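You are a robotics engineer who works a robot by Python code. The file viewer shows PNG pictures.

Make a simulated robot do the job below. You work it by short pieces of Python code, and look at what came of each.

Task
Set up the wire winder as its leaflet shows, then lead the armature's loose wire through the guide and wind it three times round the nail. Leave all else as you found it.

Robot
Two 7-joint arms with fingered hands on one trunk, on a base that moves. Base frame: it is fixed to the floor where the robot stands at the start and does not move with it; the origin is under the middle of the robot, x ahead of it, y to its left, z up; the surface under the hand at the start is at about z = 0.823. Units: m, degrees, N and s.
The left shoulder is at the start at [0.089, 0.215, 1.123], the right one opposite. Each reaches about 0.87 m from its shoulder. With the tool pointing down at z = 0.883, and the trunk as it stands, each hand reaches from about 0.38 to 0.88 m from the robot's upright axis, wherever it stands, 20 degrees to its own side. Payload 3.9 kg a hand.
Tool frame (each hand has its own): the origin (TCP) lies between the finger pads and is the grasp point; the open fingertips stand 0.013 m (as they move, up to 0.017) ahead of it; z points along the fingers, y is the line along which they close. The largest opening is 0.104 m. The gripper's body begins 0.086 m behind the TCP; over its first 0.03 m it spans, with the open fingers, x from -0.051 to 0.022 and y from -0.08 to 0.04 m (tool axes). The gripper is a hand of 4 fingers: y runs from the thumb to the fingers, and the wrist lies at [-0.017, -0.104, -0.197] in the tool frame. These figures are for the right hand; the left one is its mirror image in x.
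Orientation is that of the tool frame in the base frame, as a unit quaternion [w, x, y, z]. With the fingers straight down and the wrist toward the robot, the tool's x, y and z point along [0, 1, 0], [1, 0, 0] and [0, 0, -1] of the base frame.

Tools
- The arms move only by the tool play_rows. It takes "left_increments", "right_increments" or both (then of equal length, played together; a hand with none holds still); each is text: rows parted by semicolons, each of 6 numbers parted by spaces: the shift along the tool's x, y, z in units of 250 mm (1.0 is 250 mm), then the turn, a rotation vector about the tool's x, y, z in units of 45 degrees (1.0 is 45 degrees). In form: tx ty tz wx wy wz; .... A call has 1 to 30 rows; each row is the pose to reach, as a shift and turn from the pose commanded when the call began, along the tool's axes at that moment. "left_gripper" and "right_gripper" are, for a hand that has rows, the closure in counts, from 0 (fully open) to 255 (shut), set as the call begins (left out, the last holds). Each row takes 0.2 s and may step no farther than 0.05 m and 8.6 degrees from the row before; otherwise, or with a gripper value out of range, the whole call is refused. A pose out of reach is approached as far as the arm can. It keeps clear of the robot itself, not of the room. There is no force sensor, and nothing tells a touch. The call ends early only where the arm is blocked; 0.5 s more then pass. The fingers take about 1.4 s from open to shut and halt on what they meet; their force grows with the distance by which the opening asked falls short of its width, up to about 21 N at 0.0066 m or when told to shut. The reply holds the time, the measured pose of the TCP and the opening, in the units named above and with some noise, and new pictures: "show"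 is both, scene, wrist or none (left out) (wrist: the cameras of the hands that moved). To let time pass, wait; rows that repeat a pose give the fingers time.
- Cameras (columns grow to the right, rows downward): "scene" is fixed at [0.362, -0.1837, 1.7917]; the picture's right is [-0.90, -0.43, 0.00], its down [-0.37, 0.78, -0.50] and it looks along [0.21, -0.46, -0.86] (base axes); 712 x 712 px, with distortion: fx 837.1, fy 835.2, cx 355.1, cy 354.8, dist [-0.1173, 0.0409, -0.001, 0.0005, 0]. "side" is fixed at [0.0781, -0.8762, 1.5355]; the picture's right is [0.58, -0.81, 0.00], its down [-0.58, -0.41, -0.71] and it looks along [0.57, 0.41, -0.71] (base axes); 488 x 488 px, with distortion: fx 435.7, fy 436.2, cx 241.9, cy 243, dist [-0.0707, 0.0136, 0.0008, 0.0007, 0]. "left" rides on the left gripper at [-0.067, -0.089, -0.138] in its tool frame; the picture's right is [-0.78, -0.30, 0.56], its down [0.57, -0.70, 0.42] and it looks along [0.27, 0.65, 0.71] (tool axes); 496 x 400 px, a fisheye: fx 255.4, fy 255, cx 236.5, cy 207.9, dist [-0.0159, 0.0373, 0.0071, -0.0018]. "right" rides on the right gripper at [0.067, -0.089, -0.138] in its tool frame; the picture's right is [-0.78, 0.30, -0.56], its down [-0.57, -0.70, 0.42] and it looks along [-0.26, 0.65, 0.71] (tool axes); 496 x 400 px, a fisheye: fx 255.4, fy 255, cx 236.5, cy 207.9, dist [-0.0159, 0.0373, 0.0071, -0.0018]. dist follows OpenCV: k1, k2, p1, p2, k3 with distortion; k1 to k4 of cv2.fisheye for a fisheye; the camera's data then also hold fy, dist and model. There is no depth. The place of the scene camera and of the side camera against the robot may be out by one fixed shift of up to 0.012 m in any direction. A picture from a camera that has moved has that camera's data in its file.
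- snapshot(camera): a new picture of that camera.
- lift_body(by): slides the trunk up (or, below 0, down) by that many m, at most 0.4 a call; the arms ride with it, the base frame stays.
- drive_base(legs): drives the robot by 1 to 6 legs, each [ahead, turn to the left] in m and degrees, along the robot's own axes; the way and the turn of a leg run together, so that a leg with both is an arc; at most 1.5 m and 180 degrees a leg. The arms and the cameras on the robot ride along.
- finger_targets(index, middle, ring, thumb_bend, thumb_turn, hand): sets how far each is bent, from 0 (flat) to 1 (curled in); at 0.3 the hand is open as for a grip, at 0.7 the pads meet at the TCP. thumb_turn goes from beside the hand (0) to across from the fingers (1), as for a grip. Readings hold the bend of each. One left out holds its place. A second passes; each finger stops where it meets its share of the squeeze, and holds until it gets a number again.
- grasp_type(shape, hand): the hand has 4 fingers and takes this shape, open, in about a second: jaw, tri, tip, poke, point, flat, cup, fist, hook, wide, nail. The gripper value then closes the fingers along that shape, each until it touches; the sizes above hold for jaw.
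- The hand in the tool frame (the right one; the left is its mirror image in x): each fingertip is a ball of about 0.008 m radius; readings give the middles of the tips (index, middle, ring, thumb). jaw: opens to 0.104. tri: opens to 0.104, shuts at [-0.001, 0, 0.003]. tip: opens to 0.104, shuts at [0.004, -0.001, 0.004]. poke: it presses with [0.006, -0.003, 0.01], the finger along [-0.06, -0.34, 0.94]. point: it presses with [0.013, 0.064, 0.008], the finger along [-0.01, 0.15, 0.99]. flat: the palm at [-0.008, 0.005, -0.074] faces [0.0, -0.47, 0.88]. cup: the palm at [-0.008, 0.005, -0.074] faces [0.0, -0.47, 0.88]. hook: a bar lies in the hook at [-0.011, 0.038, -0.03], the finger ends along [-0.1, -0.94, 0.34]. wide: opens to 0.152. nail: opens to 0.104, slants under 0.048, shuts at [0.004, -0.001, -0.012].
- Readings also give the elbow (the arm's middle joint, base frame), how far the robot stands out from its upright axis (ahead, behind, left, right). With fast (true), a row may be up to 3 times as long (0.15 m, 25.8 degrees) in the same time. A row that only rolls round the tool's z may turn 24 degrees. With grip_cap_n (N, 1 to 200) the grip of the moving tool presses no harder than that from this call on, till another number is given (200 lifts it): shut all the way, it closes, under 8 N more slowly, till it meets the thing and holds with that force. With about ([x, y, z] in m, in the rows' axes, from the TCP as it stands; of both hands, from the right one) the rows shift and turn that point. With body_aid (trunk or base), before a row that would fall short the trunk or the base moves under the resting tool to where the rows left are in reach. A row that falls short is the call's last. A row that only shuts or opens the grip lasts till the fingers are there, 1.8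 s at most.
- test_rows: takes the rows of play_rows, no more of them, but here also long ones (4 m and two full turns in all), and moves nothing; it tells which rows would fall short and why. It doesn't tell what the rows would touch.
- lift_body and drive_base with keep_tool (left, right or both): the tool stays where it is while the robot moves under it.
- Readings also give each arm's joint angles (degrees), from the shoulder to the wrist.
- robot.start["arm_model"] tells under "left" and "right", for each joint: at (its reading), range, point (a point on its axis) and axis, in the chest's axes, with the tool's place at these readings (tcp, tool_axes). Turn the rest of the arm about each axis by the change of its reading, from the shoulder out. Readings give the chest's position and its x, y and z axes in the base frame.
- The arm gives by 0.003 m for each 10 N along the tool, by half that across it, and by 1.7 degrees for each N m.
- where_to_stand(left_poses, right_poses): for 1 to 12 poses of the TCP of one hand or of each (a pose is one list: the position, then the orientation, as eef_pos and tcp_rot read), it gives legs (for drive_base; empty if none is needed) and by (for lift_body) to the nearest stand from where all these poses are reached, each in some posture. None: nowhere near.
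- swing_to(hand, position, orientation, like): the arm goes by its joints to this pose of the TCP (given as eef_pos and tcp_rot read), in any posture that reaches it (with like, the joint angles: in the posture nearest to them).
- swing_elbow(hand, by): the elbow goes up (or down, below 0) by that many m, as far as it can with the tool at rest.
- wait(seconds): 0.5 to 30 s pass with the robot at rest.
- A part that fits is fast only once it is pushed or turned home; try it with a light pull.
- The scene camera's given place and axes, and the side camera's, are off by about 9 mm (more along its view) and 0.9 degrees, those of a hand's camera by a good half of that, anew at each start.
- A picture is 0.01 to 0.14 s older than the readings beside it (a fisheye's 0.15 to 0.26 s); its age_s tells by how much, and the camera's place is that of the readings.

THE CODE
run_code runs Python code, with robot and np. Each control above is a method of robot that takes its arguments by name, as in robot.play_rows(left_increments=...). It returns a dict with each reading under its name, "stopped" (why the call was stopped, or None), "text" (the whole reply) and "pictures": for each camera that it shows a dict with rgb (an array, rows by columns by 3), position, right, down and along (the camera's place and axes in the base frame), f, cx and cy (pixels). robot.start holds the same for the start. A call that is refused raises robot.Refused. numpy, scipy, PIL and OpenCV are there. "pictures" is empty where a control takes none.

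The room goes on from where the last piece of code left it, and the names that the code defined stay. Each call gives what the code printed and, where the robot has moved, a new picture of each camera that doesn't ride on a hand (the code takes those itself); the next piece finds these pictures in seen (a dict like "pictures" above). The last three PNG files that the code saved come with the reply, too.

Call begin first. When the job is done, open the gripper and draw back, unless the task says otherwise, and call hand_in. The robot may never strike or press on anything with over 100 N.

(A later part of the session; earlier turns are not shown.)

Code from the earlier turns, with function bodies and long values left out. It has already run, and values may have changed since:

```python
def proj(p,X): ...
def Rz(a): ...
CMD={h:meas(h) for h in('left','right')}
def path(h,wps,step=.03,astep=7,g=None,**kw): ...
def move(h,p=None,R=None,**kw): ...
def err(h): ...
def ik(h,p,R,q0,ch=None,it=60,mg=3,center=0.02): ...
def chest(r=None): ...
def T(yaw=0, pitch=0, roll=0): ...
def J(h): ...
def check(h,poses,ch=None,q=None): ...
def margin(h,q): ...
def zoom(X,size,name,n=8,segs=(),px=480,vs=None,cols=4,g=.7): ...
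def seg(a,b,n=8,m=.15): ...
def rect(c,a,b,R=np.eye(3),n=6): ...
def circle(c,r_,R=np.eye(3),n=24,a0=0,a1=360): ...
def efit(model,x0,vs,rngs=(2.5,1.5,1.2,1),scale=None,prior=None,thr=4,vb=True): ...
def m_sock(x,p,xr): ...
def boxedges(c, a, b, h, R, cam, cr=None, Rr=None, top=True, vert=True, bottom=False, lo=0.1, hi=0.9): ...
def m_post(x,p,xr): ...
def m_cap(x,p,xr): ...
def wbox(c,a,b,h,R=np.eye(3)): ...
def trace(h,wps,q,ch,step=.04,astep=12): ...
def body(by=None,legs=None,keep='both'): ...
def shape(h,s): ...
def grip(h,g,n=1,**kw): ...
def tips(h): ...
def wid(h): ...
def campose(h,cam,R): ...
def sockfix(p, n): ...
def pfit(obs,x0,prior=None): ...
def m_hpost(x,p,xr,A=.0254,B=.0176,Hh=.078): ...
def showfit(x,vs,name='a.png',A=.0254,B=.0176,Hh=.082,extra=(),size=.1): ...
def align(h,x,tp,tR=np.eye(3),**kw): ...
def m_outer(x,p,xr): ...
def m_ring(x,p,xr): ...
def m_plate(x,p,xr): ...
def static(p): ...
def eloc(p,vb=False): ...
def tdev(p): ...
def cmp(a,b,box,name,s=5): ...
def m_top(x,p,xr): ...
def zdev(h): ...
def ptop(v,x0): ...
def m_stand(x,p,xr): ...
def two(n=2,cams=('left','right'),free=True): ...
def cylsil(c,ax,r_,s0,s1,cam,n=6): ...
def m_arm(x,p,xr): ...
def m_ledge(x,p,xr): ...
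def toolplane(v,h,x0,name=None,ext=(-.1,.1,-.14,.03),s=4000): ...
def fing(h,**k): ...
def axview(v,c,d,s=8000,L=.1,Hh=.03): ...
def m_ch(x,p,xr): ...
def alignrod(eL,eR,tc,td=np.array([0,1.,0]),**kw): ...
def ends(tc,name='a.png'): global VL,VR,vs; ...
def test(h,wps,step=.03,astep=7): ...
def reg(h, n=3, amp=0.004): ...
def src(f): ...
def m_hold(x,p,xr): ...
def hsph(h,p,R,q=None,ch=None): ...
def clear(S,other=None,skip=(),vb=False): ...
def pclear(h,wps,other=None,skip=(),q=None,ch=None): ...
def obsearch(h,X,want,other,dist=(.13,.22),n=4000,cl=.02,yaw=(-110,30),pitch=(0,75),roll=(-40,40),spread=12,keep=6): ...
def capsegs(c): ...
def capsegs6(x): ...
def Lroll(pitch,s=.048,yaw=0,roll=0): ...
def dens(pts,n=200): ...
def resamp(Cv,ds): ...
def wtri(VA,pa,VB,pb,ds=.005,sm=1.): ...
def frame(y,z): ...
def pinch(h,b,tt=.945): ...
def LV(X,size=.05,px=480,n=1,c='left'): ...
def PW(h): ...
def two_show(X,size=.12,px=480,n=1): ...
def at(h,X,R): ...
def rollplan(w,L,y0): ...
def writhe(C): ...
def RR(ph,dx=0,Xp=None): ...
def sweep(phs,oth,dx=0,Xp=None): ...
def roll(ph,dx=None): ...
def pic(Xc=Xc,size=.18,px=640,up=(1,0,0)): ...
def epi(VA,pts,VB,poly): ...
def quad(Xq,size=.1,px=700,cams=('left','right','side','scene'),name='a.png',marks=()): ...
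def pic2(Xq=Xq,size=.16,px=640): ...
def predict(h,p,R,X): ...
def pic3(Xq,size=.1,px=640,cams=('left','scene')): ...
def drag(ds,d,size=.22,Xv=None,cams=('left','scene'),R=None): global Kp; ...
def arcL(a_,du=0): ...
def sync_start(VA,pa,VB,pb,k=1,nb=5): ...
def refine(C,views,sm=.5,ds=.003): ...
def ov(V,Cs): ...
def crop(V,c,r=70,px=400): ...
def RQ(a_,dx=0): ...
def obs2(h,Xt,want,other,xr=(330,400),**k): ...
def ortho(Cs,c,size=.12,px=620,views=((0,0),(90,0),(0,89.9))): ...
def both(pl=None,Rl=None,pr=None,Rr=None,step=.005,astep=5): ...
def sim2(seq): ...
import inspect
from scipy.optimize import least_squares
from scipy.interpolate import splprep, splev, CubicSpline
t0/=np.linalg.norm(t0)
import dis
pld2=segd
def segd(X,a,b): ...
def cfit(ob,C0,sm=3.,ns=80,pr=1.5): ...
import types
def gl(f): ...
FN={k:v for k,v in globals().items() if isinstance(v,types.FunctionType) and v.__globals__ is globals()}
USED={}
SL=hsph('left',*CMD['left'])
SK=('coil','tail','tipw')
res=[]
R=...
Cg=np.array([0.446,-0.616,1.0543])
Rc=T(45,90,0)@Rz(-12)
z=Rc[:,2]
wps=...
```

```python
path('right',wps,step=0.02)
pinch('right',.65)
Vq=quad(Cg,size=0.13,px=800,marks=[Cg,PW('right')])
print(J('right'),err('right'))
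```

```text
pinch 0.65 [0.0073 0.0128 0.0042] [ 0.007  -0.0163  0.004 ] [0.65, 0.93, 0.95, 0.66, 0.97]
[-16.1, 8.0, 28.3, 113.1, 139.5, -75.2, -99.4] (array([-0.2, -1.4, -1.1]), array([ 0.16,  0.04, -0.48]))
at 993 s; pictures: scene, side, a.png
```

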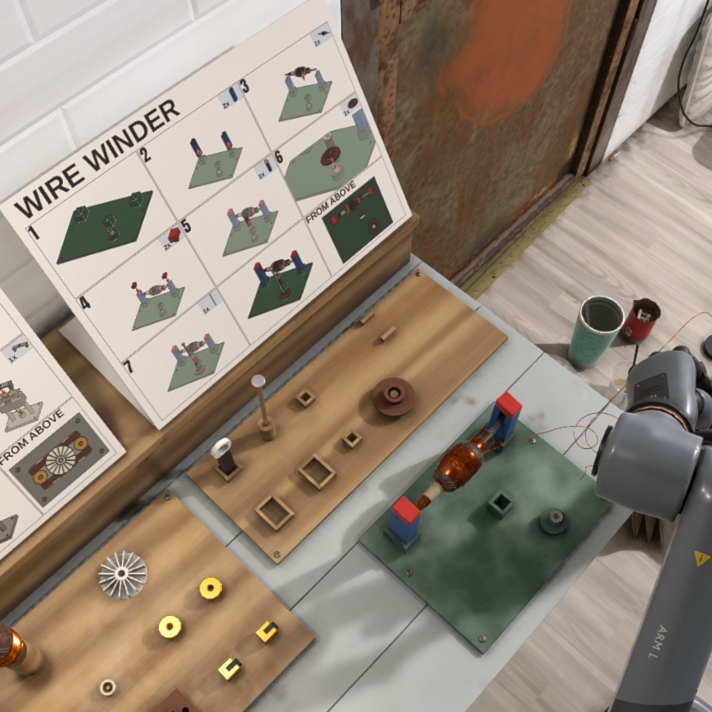

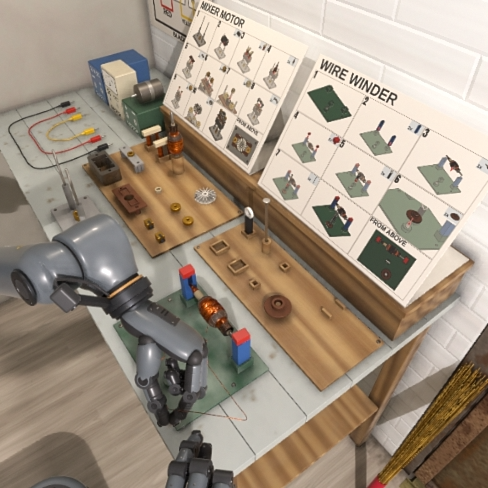

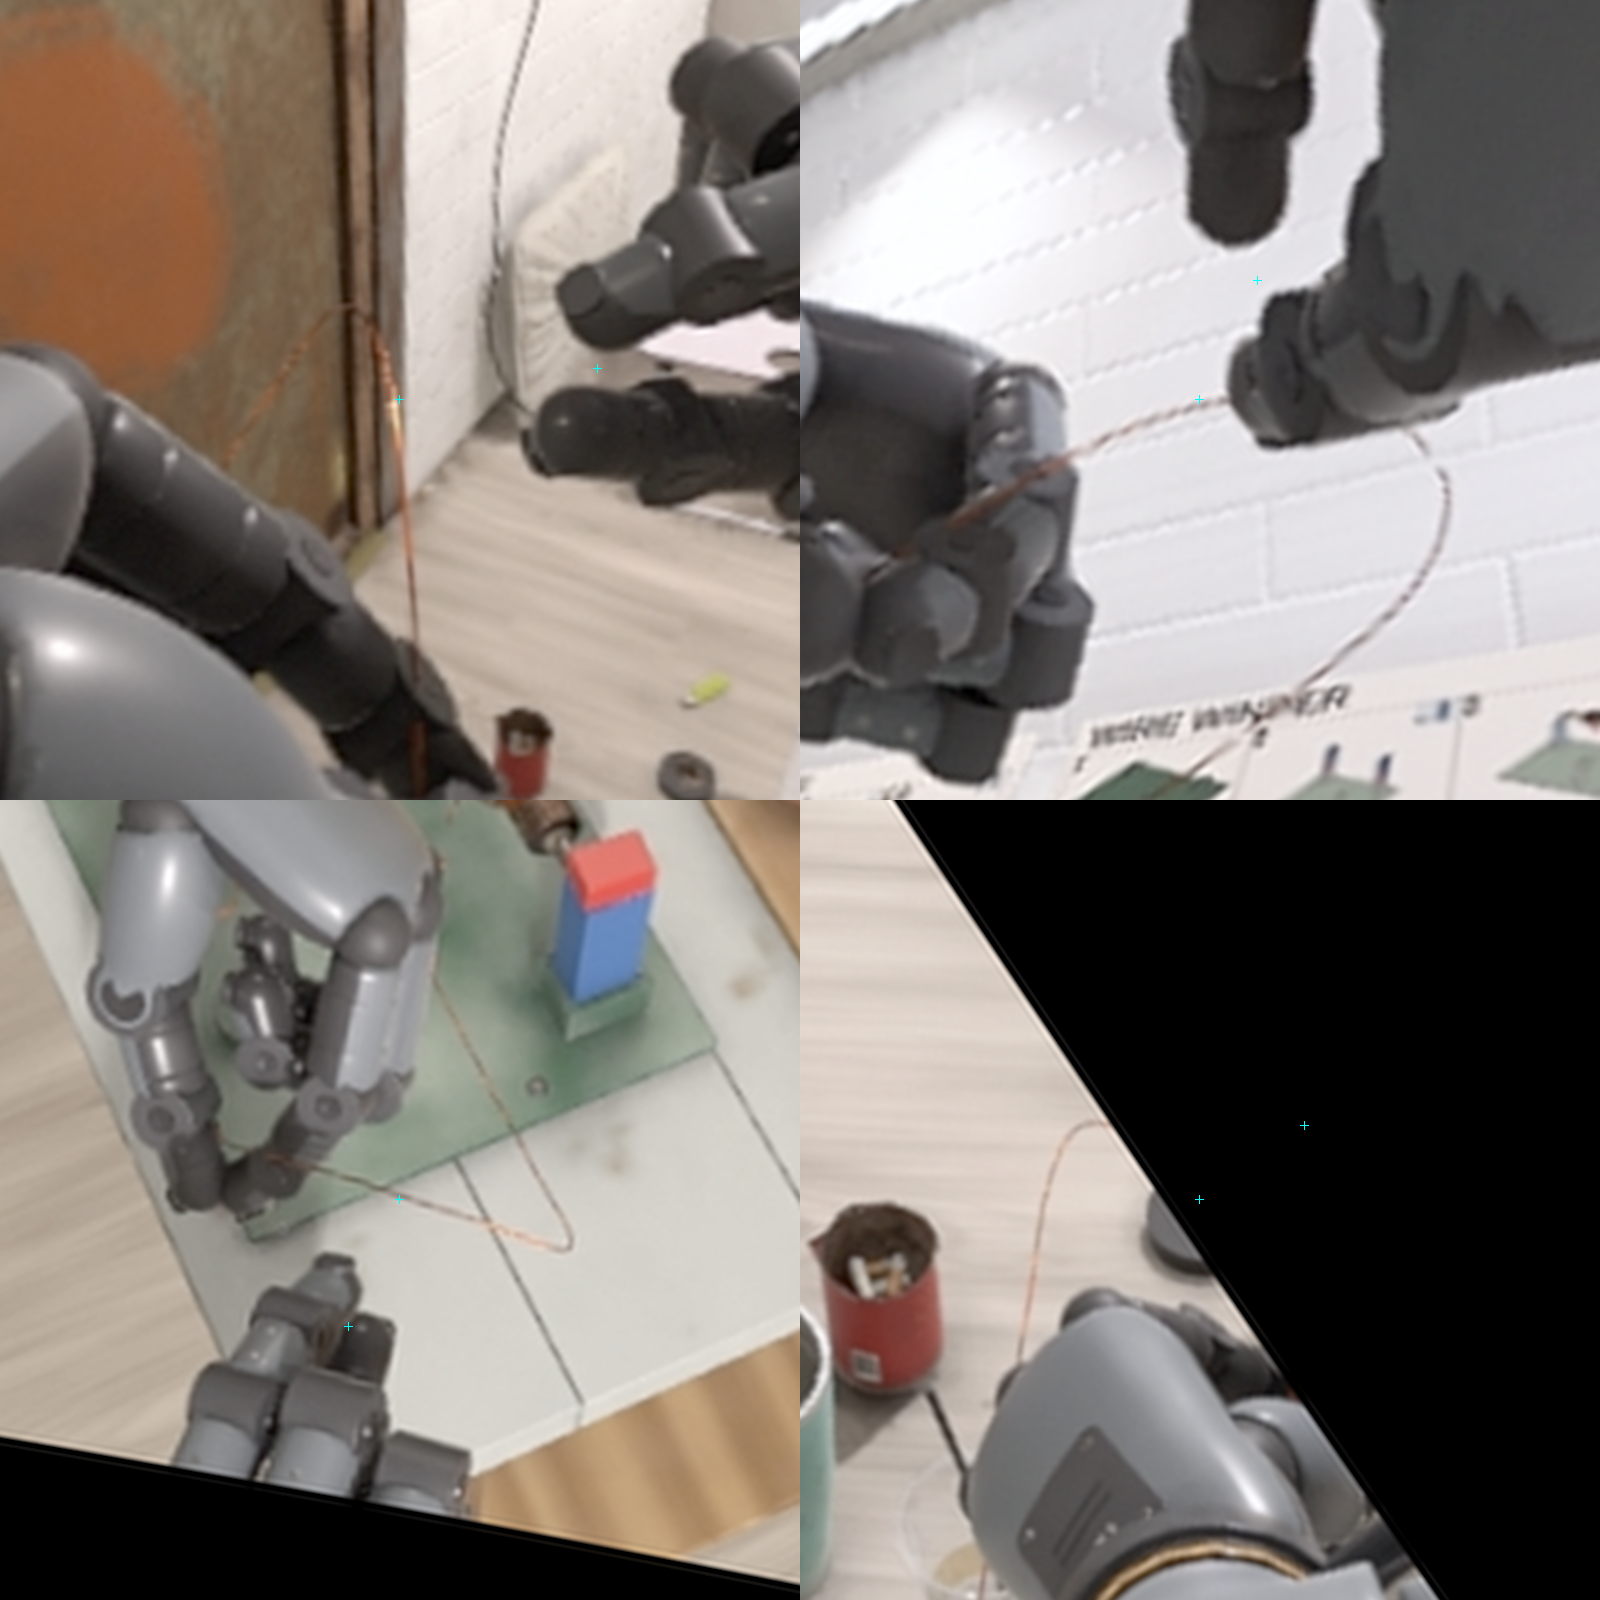

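```python
Cg=np.array([0.4435,-0.611,1.0515])
move('right',*at('right',Cg+z*0.007,Rc),step=0.008)
Vq=quad(Cg,size=0.1,px=600,marks=[Cg,PW('right')],cams=('left','right','side'),name='b.png')
for b in (.69,.714,.745): pinch('right',b)
Vq=quad(Cg,size=0.1,px=600,marks=[Cg,PW('right')],cams=('left','right','side'))
```

```text
pinch 0.69 [0.0081 0.0085 0.0035] [ 0.007  -0.0101  0.0039] [0.69, 0.93, 0.95, 0.7, 0.97]
pinch 0.714 [0.0075 0.0063 0.0033] [ 0.007  -0.0089  0.0026] [0.71, 0.93, 0.95, 0.71, 0.97]
pinch 0.745 [0.0071 0.0054 0.0018] [ 0.0084 -0.0069  0.0029] [0.71, 0.93, 0.95, 0.71, 0.97]
at 997 s; pictures: scene, side, b.png, a.png
```

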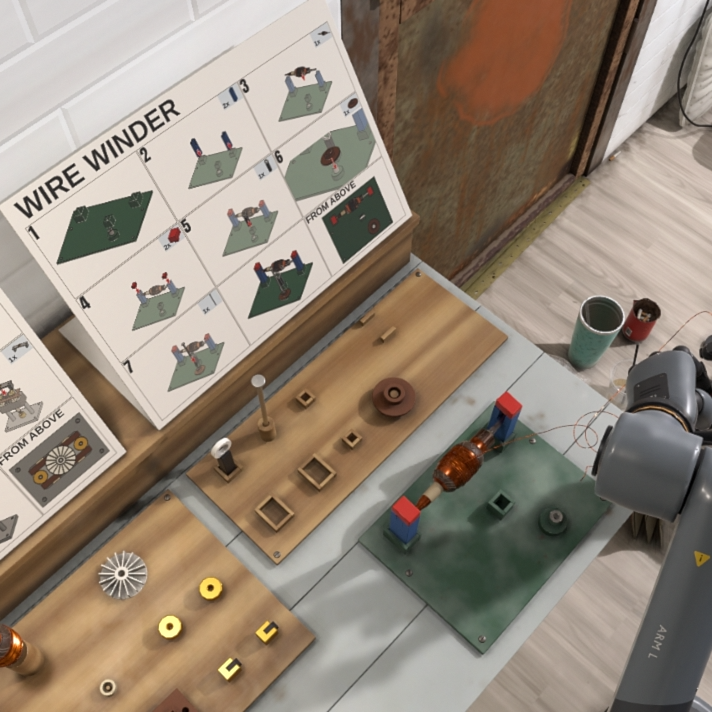

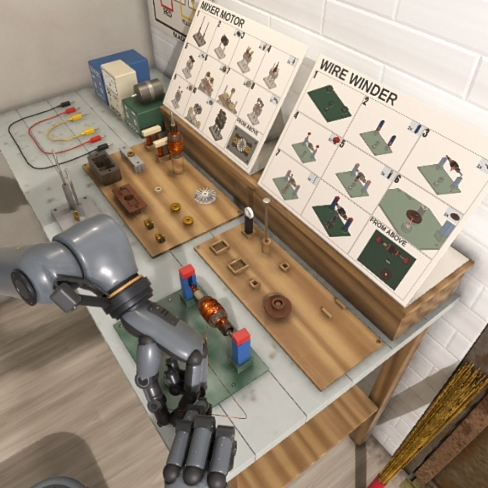

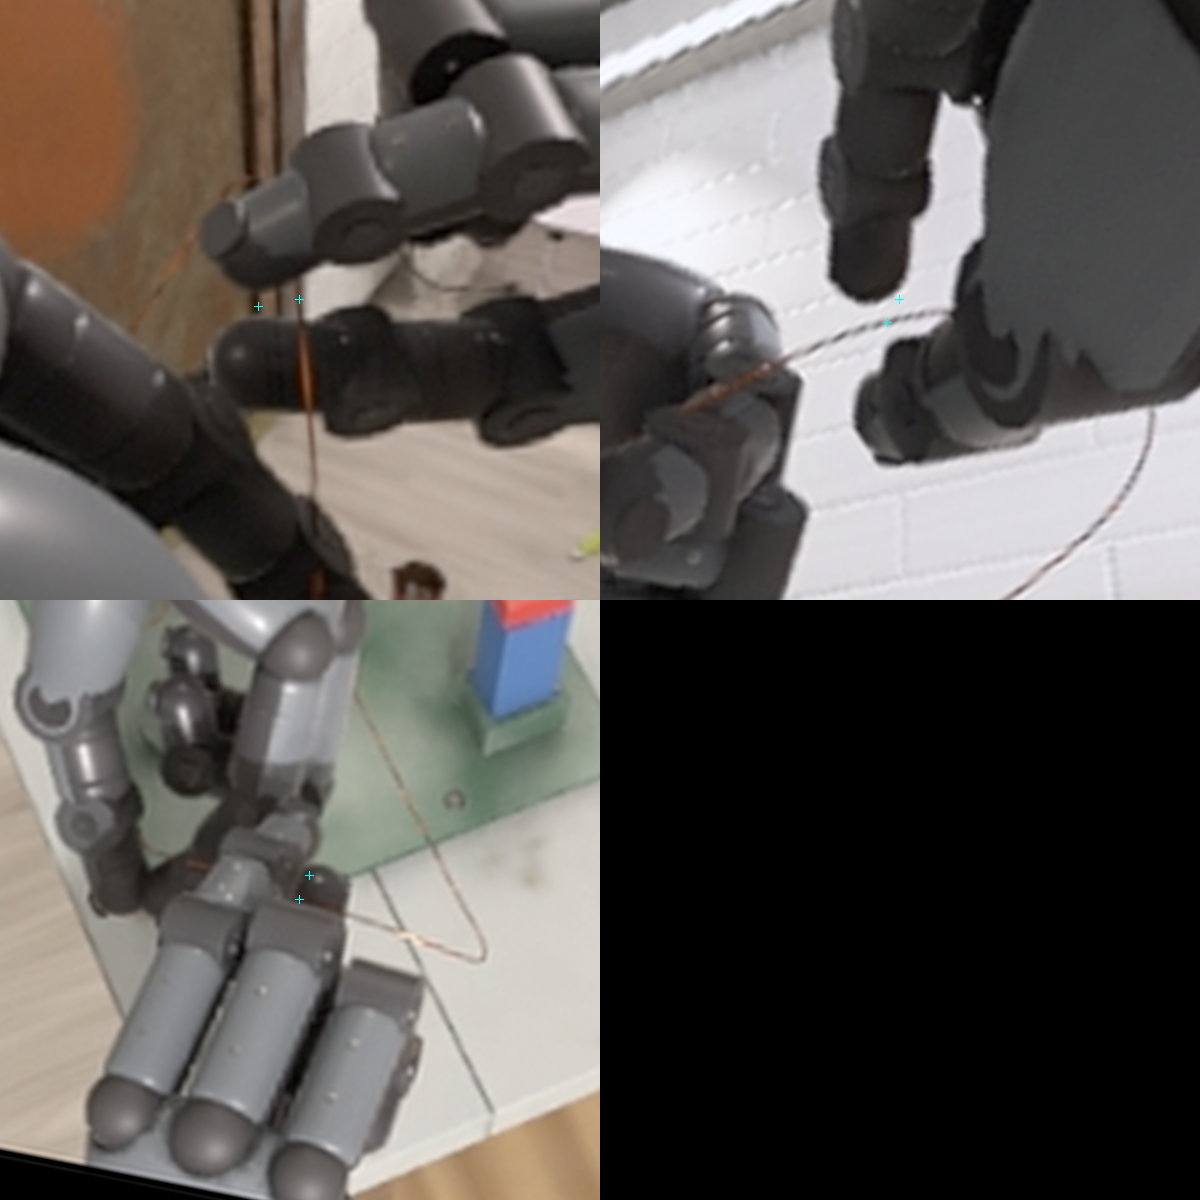

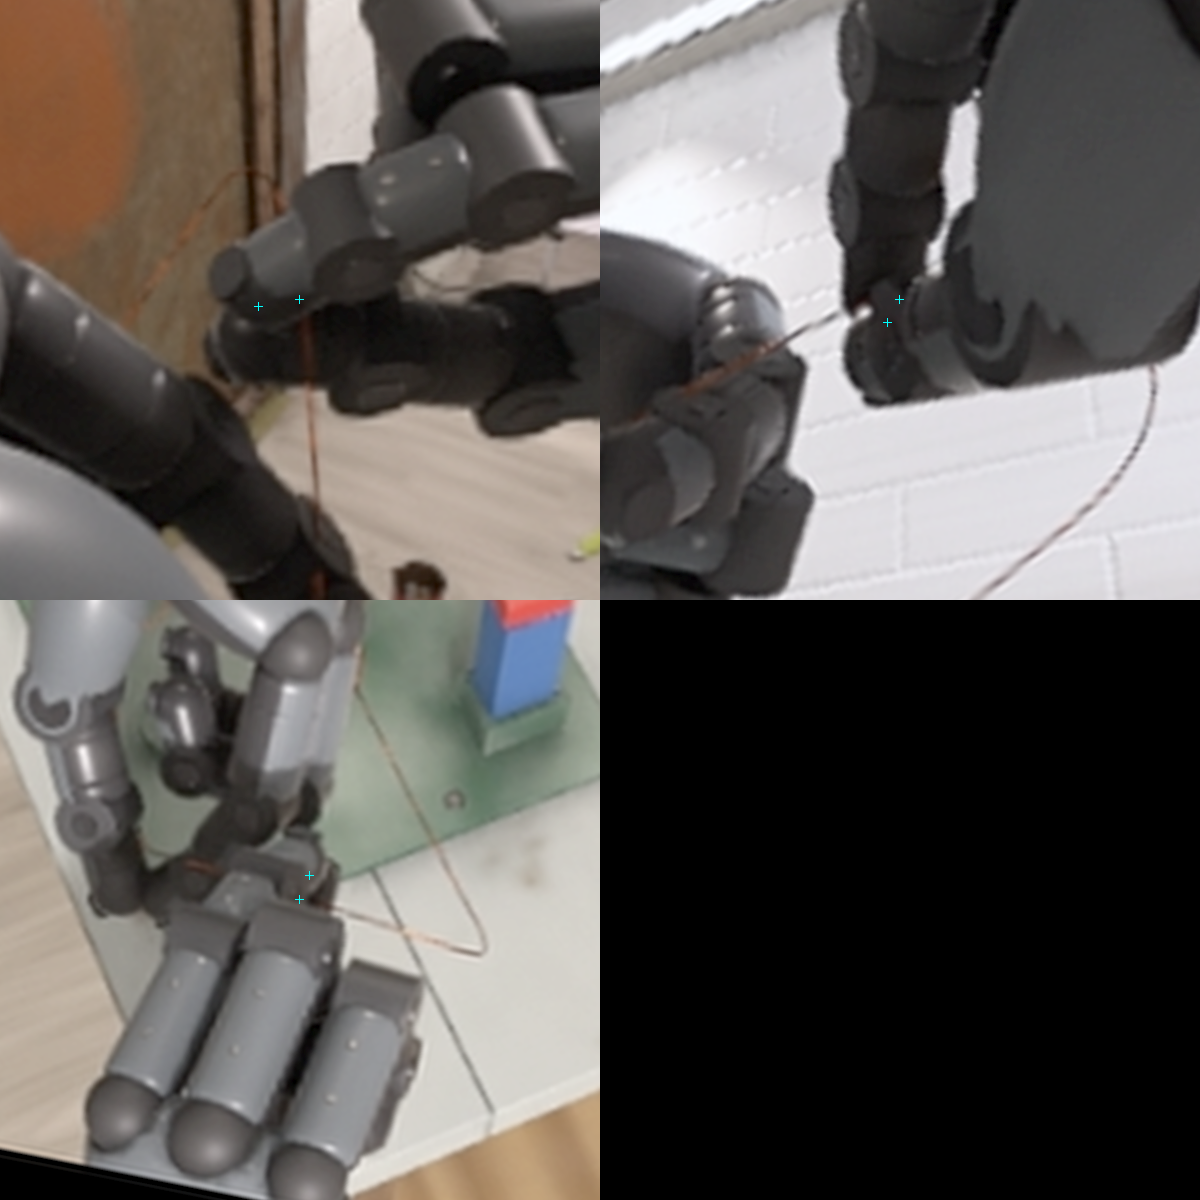

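```python
pinch('left',.69);pinch('left',.64)
p,R=CMD['left']
move('left',p-R[:,2]*0.03,R,step=0.006)
Vq=quad(np.array([0.43,-0.57,1.02]),size=0.2,px=700)
```

```text
pinch 0.69 [-0.008   0.0097  0.0034] [-0.007  -0.0114  0.0029] [0.69, 0.93, 0.95, 0.69, 0.97]
pinch 0.64 [-0.0078  0.0144  0.0041] [-0.0067 -0.0172  0.0031] [0.64, 0.93, 0.95, 0.64, 0.97]
at 1003 s; pictures: scene, side, a.png
```

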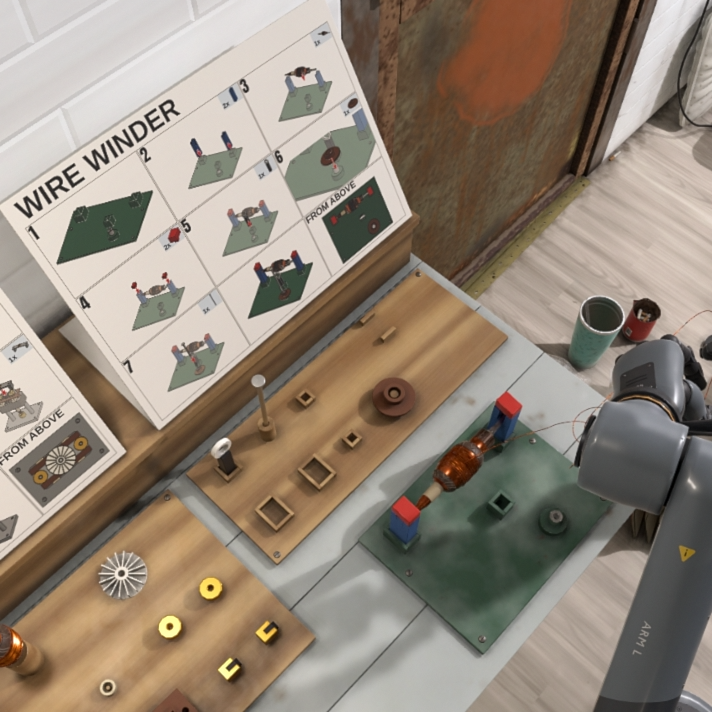

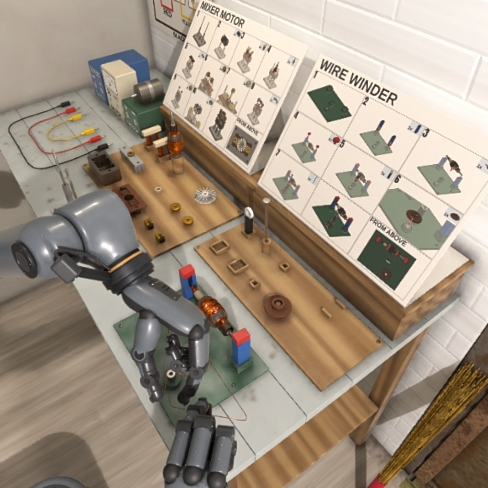

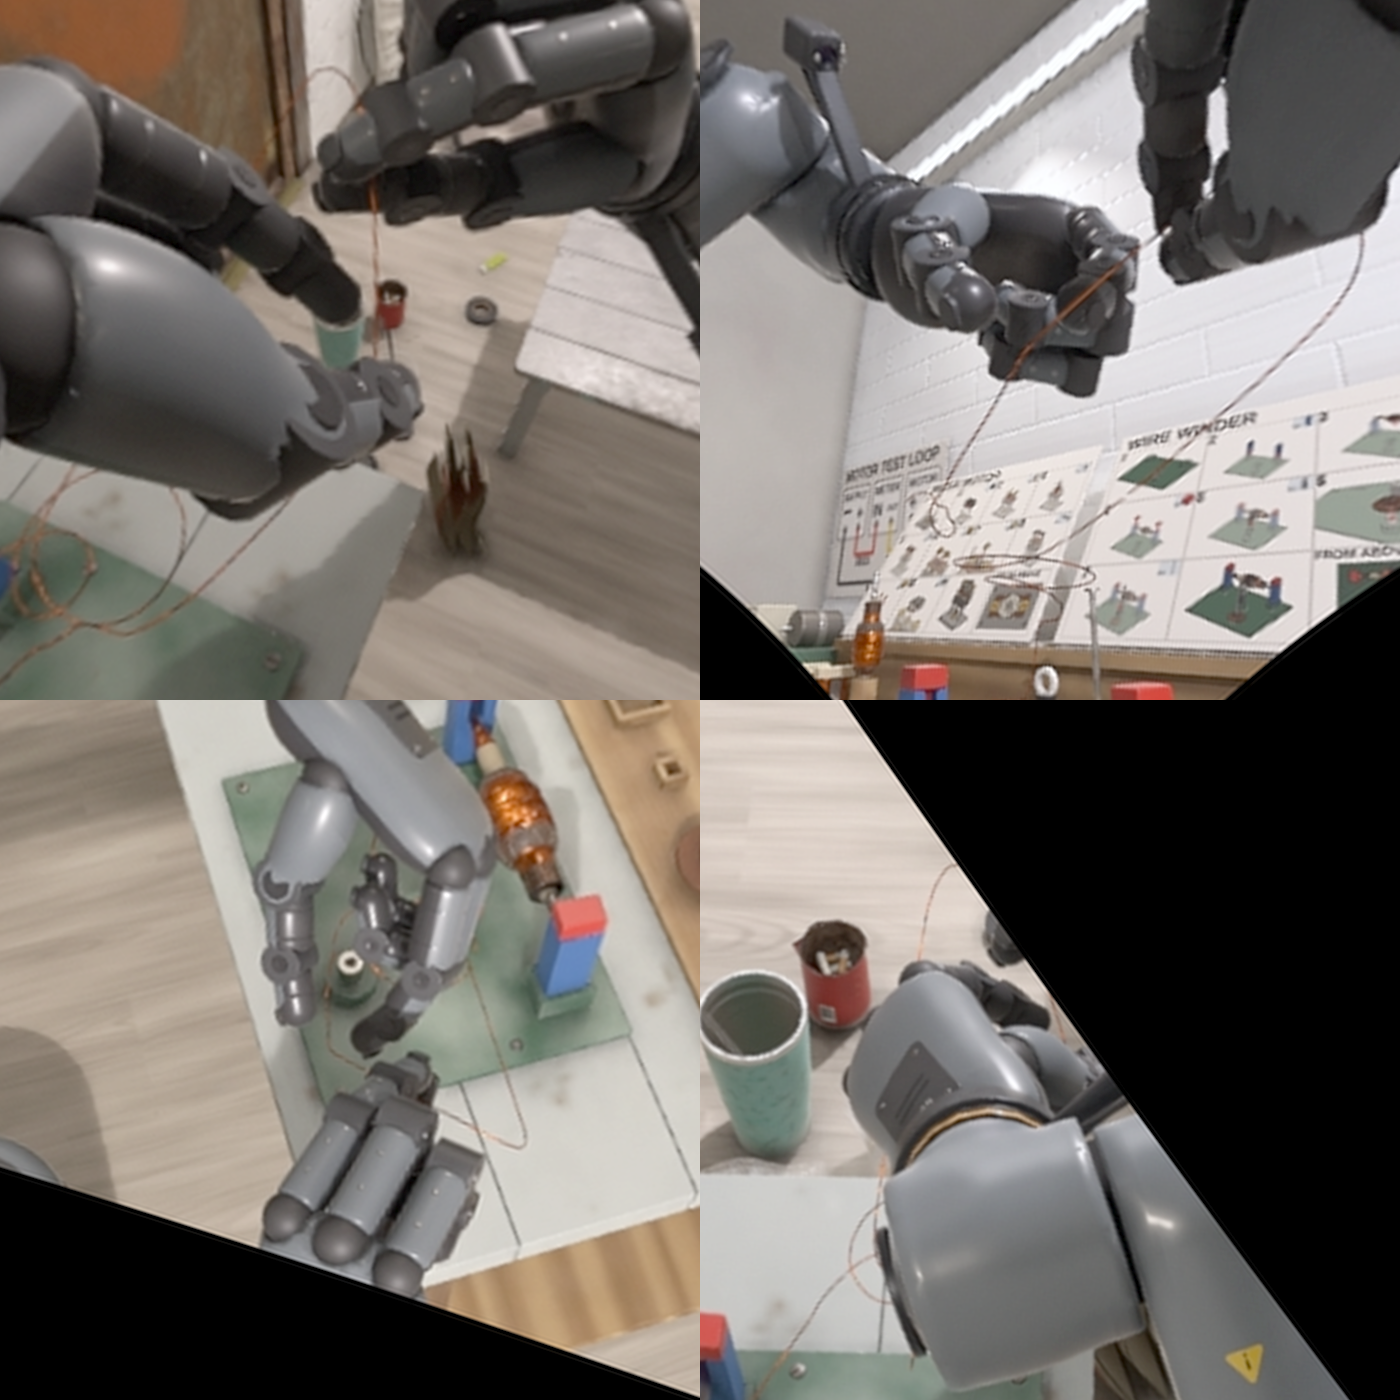

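```python
p,R=CMD['left']
path('left',[(p+np.array([0.0,0.03,0.05]),R),(np.array([0.42,-0.36,1.15]),R)],step=0.02)
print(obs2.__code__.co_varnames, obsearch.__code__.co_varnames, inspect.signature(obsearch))
Vq=quad(np.array([0.46,-0.56,1.0]),size=0.28,px=800)
```

```text
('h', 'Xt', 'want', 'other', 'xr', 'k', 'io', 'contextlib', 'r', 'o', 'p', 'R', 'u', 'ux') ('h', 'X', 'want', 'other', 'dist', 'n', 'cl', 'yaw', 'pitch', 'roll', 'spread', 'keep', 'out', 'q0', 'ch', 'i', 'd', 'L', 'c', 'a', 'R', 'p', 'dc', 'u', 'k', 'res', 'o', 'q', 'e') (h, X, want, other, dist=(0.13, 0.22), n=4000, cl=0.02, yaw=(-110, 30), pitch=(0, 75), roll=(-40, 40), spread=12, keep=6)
at 1006 s; pictures: scene, side, a.png
```

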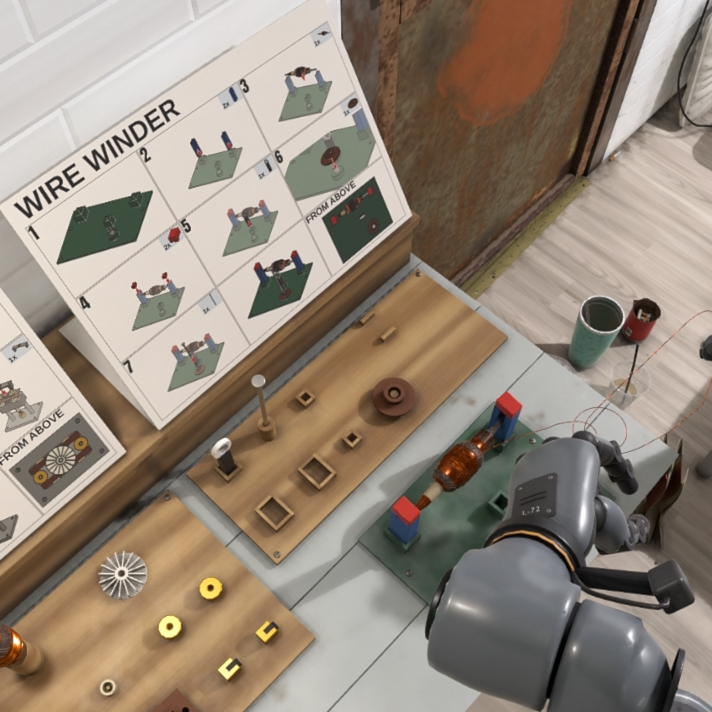

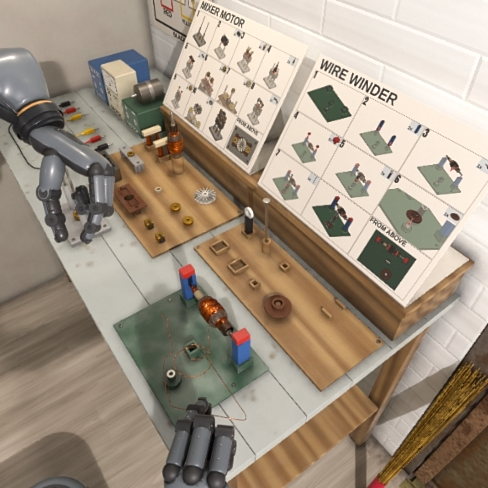

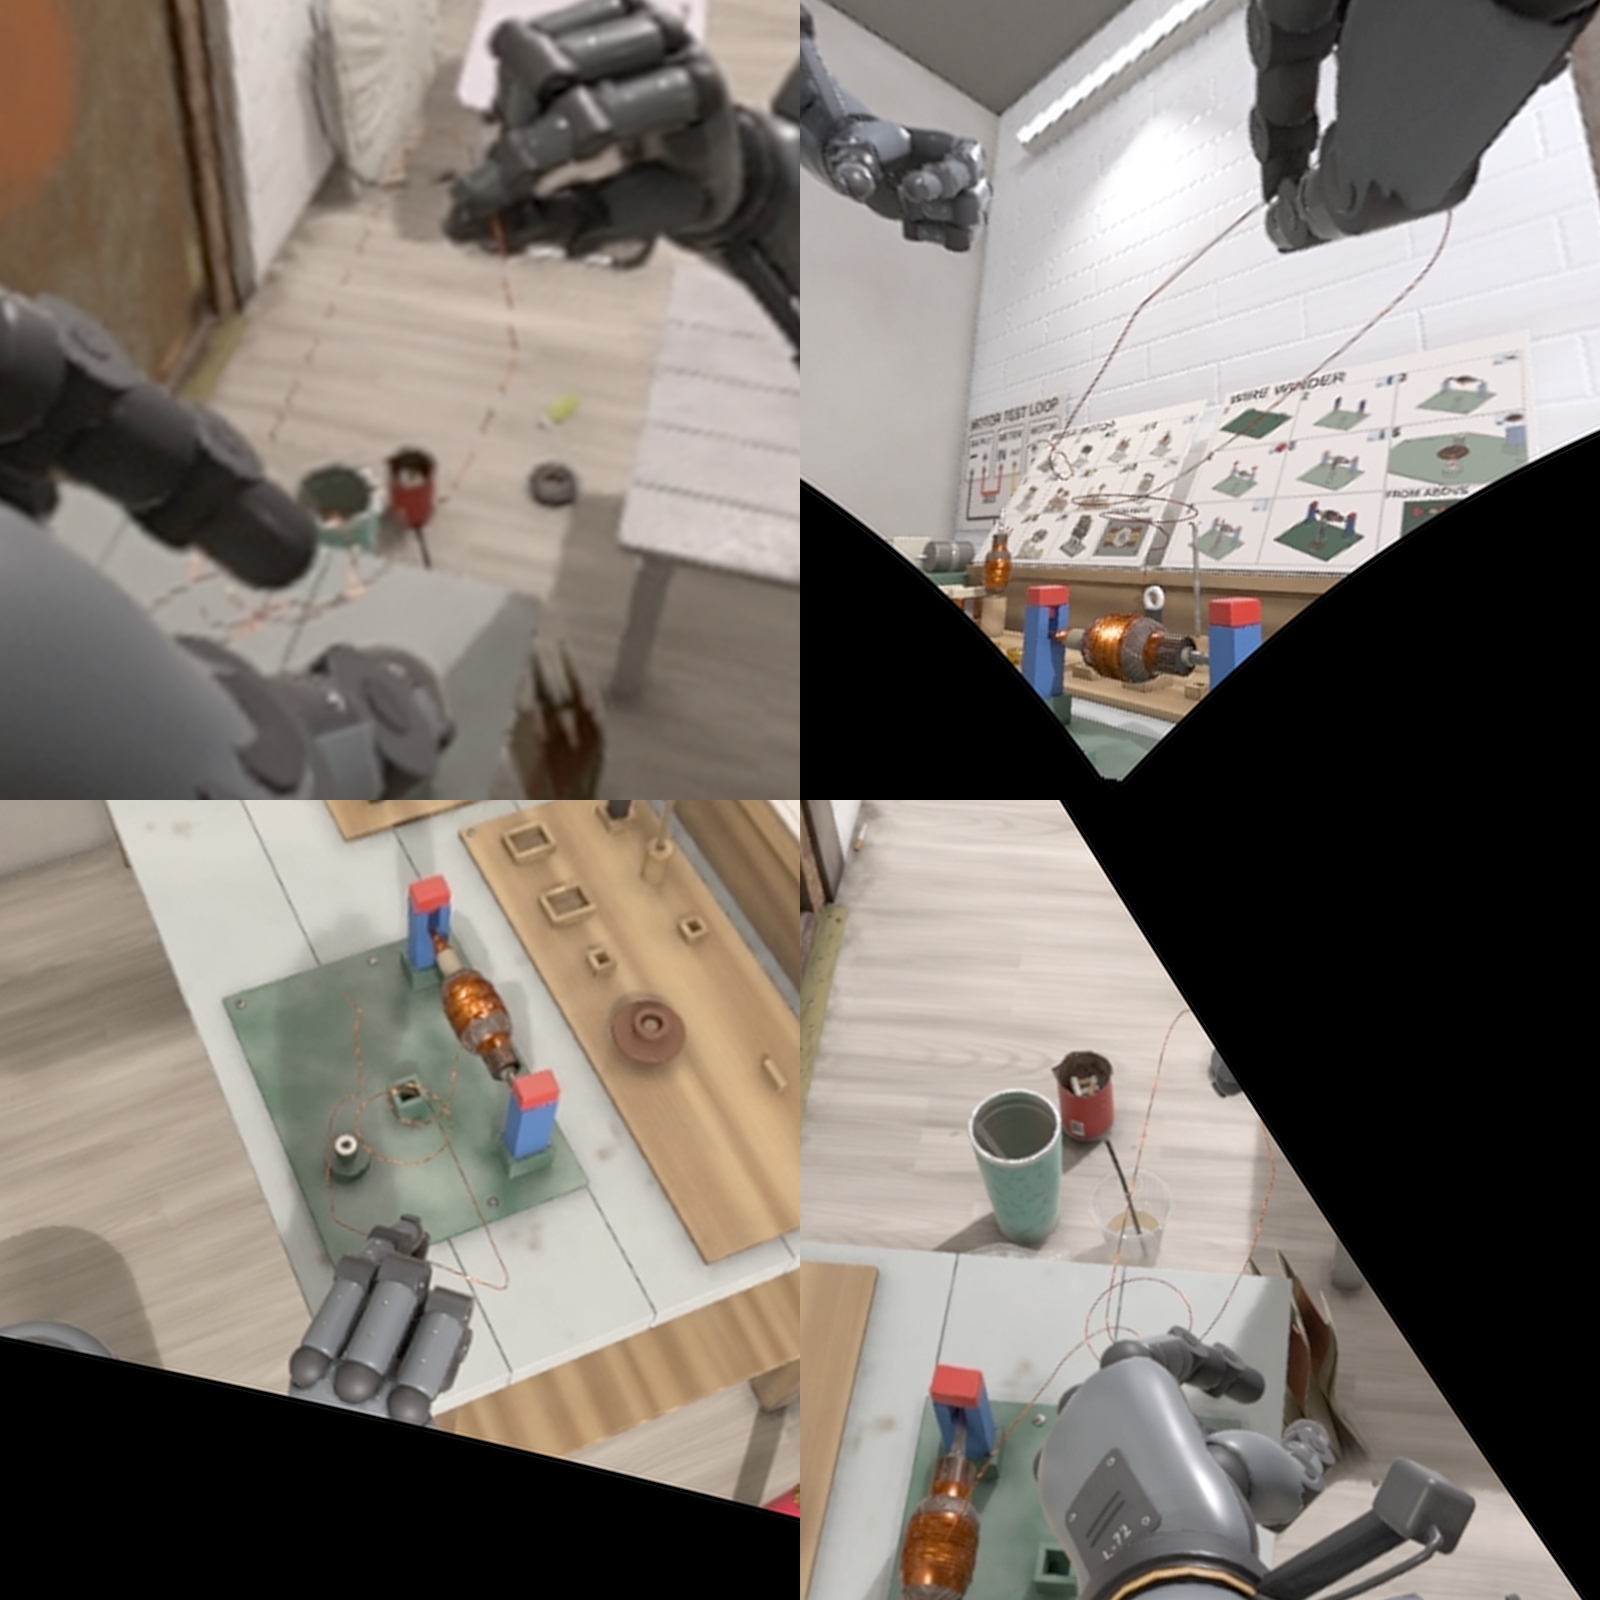

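```python
move('left',np.array([0.42,-0.22,1.15]),T(-40,0,-40),step=0.03)
P0=PW('right')
seq=[(P0+np.array([-0.012,-0.035,0.0]),T(42,90,0)@Rz(20)),(P0+np.array([-0.02,-0.07,-0.005]),T(35,90,0)@Rz(50)),(P0+np.array([-0.02,-0.11,-0.015]),T(25,90,0)@Rz(90)),(P0+np.array([-0.0,-0.17,-0.04]),T(10,90,0)@Rz(130))]
print(check('right',[at('right',*s) for s in seq]))
path('right',[at('right',*s) for s in seq[:2]],step=0.006,astep=5)
Vq=quad(np.array([0.45,-0.60,1.02]),size=0.32,px=800)
```

```text
[(array([-22.,  -4.,  25., 121., 131., -57., -75.]), np.float64(0.0)), (array([-34.,  -5.,  19., 132., 125., -33., -50.]), np.float64(0.1)), (array([-44.,  24.,  12., 141., 155.,  15., -35.]), np.float64(0.1)), (array([-40.,  72.,   7., 140., 161.,  52.,  36.]), np.float64(34.3))]
at 1011 s; pictures: scene, side, a.png
```

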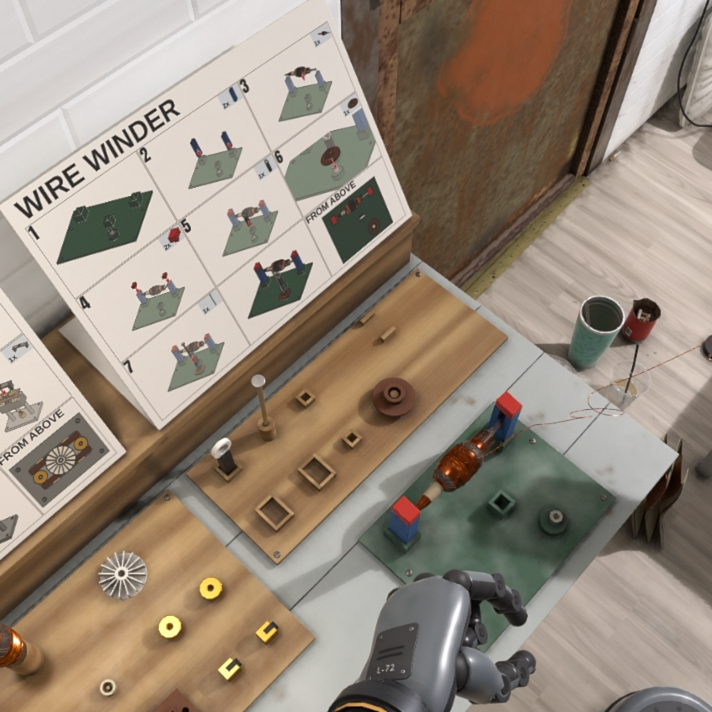

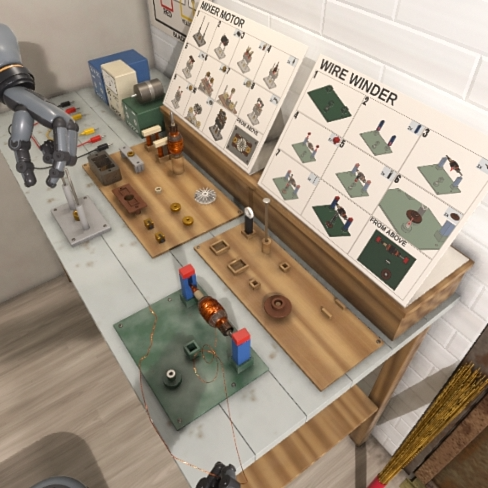

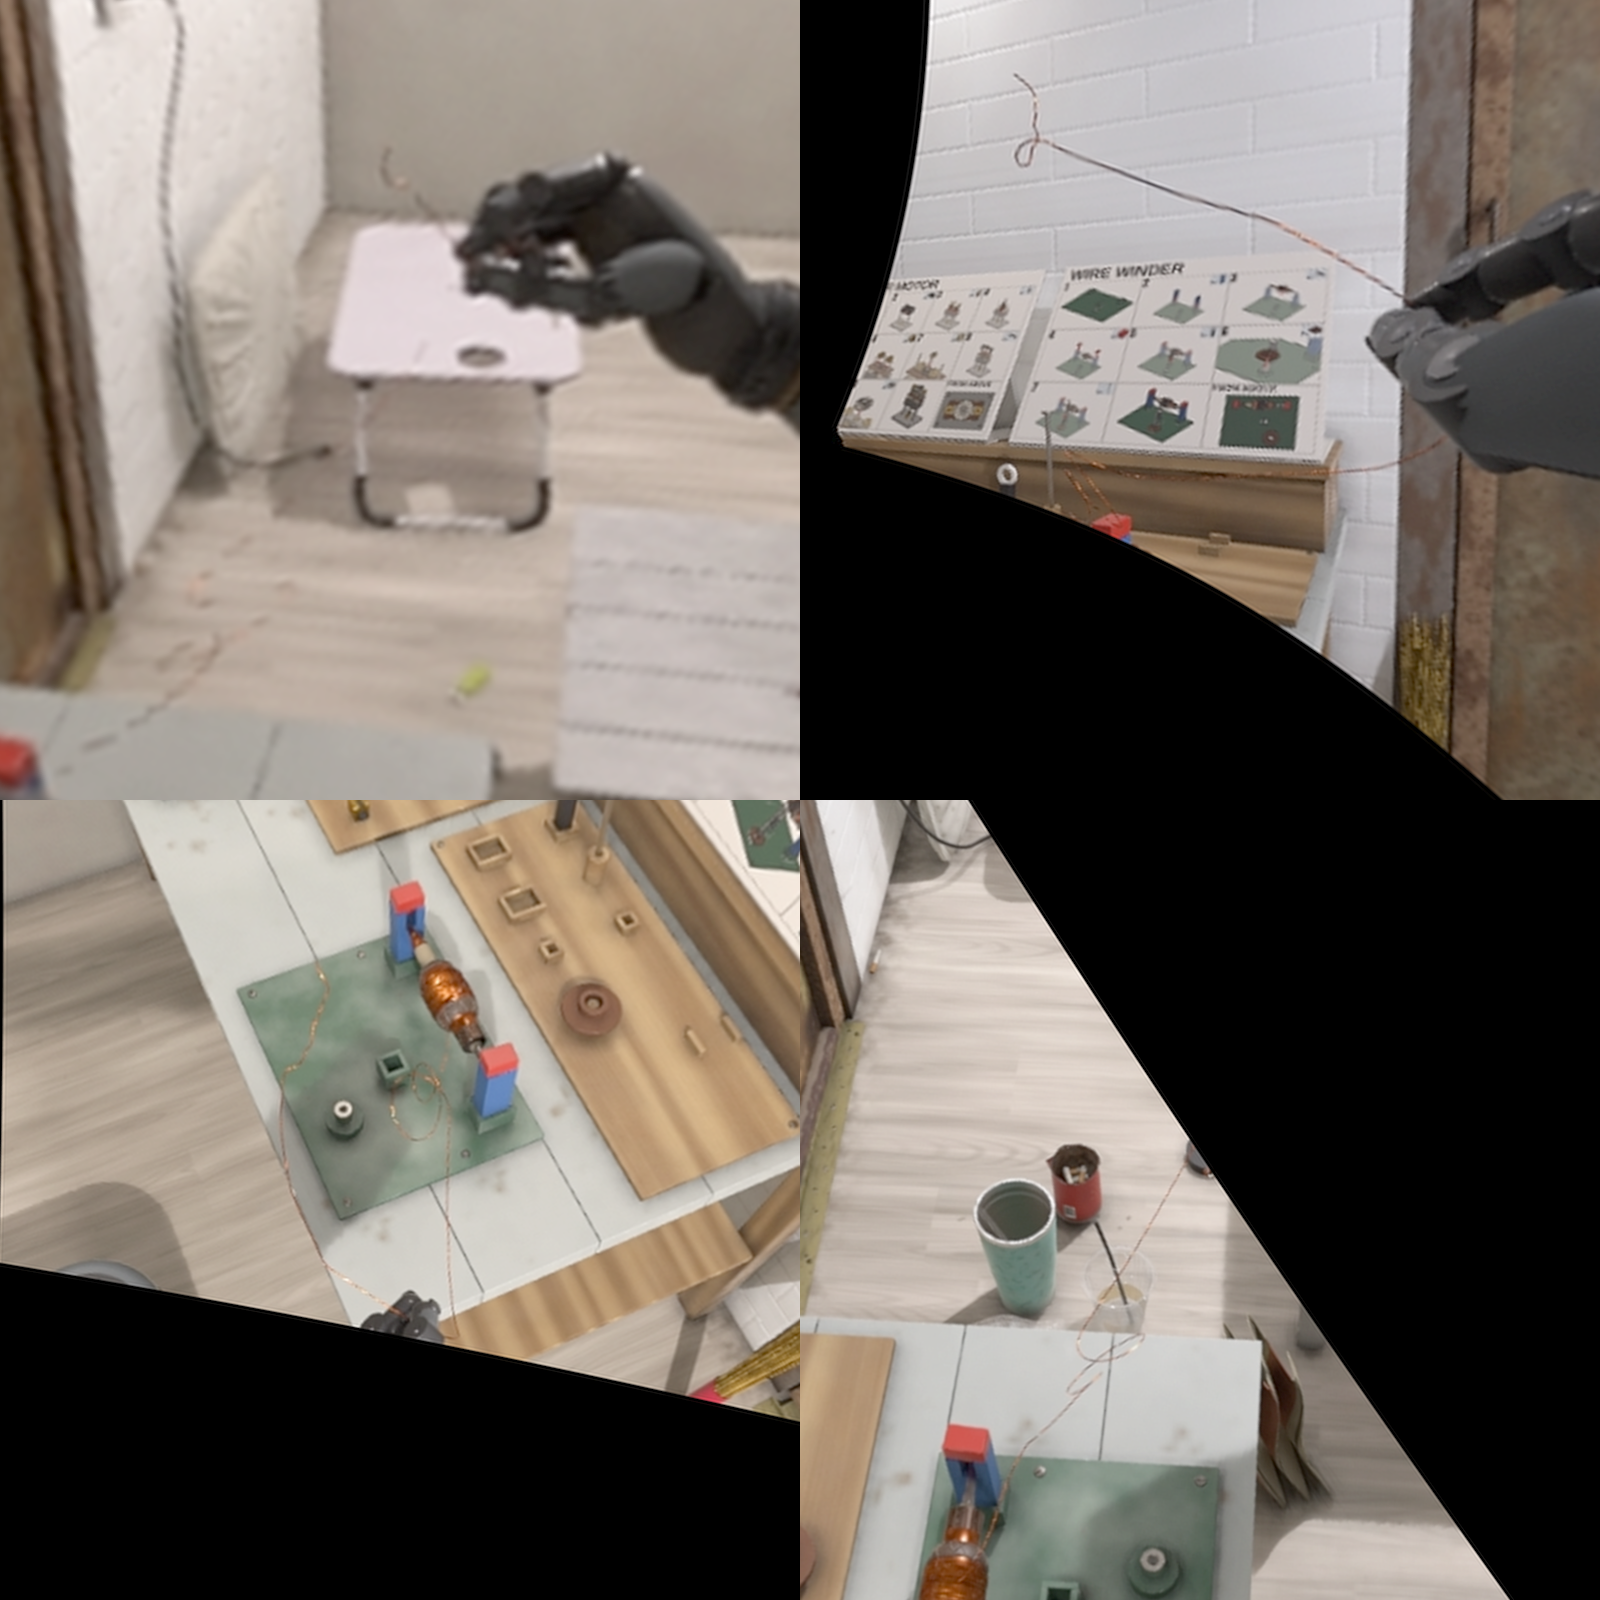

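```python
r1=[(605,300),(540,260),(480,228),(440,212),(350,180),(245,143),(222,146),(216,160),(226,166),(237,135),(234,95),(215,75)]
s1=[(395,510),(360,487),(325,465),(300,410),(284,350),(283,280),(292,268),(310,240),(326,190),(322,165),(305,150)]
epi(Vq[2],s1,Vq[1],r1)
print()
epi(Vq[2],[(455,530),(450,480),(447,400),(447,330)],Vq[1],[(645,440),(600,460),(540,470),(450,476),(350,476),(300,465),(265,450)])
print(PW('right'),CMD['right'][1],J('right'))
```

```text
(395, 510) [((593, 293), [0.4158, -0.6713, 1.055])]
(360, 487) [((532, 255), [0.403, -0.6549, 1.0643])]
(325, 465) [((465, 222), [0.3902, -0.6387, 1.0717])]
(300, 410) [((361, 184), [0.389, -0.6096, 1.084])]
(284, 350) [((277, 151), [0.3928, -0.5807, 1.098])]
(283, 280) [((233, 92), [0.4047, -0.5569, 1.1242])]
(292, 268) [((235, 98), [0.4112, -0.5532, 1.1259])]
(310, 240) [((224, 144), [0.4269, -0.5367, 1.1185]), ((217, 162), [0.4277, -0.5328, 1.1125]), ((237, 107), [0.425, -0.5442, 1.1302])]
(326, 190) [((231, 90), [0.4407, -0.5303, 1.1462])]
(322, 165) [((216, 75), [0.4428, -0.5213, 1.1543])]
(305, 150) []

(455, 530) [((622, 453), [0.4489, -0.6825, 1.0033])]
(450, 480) [((531, 471), [0.4613, -0.6505, 0.9923])]
(447, 400) [((419, 478), [0.4847, -0.5975, 0.981])]
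(447, 330) [((344, 475), [0.5081, -0.5482, 0.9739])]
[ 0.4284 -0.6761  1.0465] [[-0.3687  0.4394  0.8192]
 [ 0.5265 -0.6275  0.5736]
 [ 0.766   0.6428 -0.    ]] [-36.4, 8.4, 16.7, 128.7, 149.2, -26.9, -67.4]
at 1011 s; pictures: none, as the robot has not moved
```

```python
print(chest())
c0=chest()
print(type(c0))
for dz in (0,0.1):
  ch=(c0[0]+np.array([0,0,dz]),)+tuple(c0[1:]) if isinstance(c0,tuple) else None
  for pitch in (90,70):
    seq=[(np.array([0.455,-0.70,1.05]),T(20,pitch,0)@Rz(65)),(np.array([0.48,-0.735,1.05]),T(5,pitch,0)@Rz(90)),(np.array([0.49,-0.77,1.04]),T(-5,pitch,0)@Rz(125)),(np.array([0.49,-0.80,1.02]),T(-10,pitch,0)@Rz(160))]
    print(dz,pitch,check('right',[at('right',*s) for s in seq],ch=ch))
```

```text
(array([-0.0211, -0.3997,  1.2375]), array([[ 1.    ,  0.0037,  0.0001],
       [-0.0037,  1.    , -0.0001],
       [-0.0001,  0.0001,  1.    ]]))
<class 'tuple'>
0 90 [(array([-36.,  -1.,   9., 138., 120.,  -2., -43.]), np.float64(0.1)), (array([-27.,  25.,  -1., 140., 133.,  48., -26.]), np.float64(0.0)), (array([-19.,  13.,   9., 139., 160.,  61., -26.]), np.float64(0.0)), (array([ -7., -20.,  20., 136., 161.,  67., -30.]), np.float64(55.4))]
0 70 [(array([-36.,  31.,  12., 141., 161.,  25., -68.]), np.float64(15.1)), (array([-22.,  -9.,  12., 141., 161.,  45., -88.]), np.float64(15.5)), (array([ -7.,  -6.,  17., 141., 159.,  82., -59.]), np.float64(0.0)), (array([ 13., -20.,  38., 135., 161.,  95., -50.]), np.float64(11.0))]
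0.1 90 [(array([-31., -16.,  19., 118., 134., -26., -64.]), np.float64(0.1)), (array([-30.,  -4.,   2., 126., 108.,  21., -20.]), np.float64(0.1)), (array([-23.,  19.,   0., 127., 148.,  53.,  -6.]), np.float64(0.0)), (array([-25.,  26.,   2., 124., 161.,  55.,  22.]), np.float64(70.0))]
0.1 70 [(array([-36.,  34.,  -2., 134., 126.,  27., -39.]), np.float64(0.1)), (array([-26.,  26.,  -2., 133., 146.,  54., -42.]), np.float64(0.0)), (array([-17.,   1.,  11., 130., 160.,  67., -45.]), np.float64(0.0)), (array([  1., -20.,  31., 126., 161.,  79., -41.]), np.float64(31.8))]
at 1011 s; pictures: none, as the robot has not moved
```

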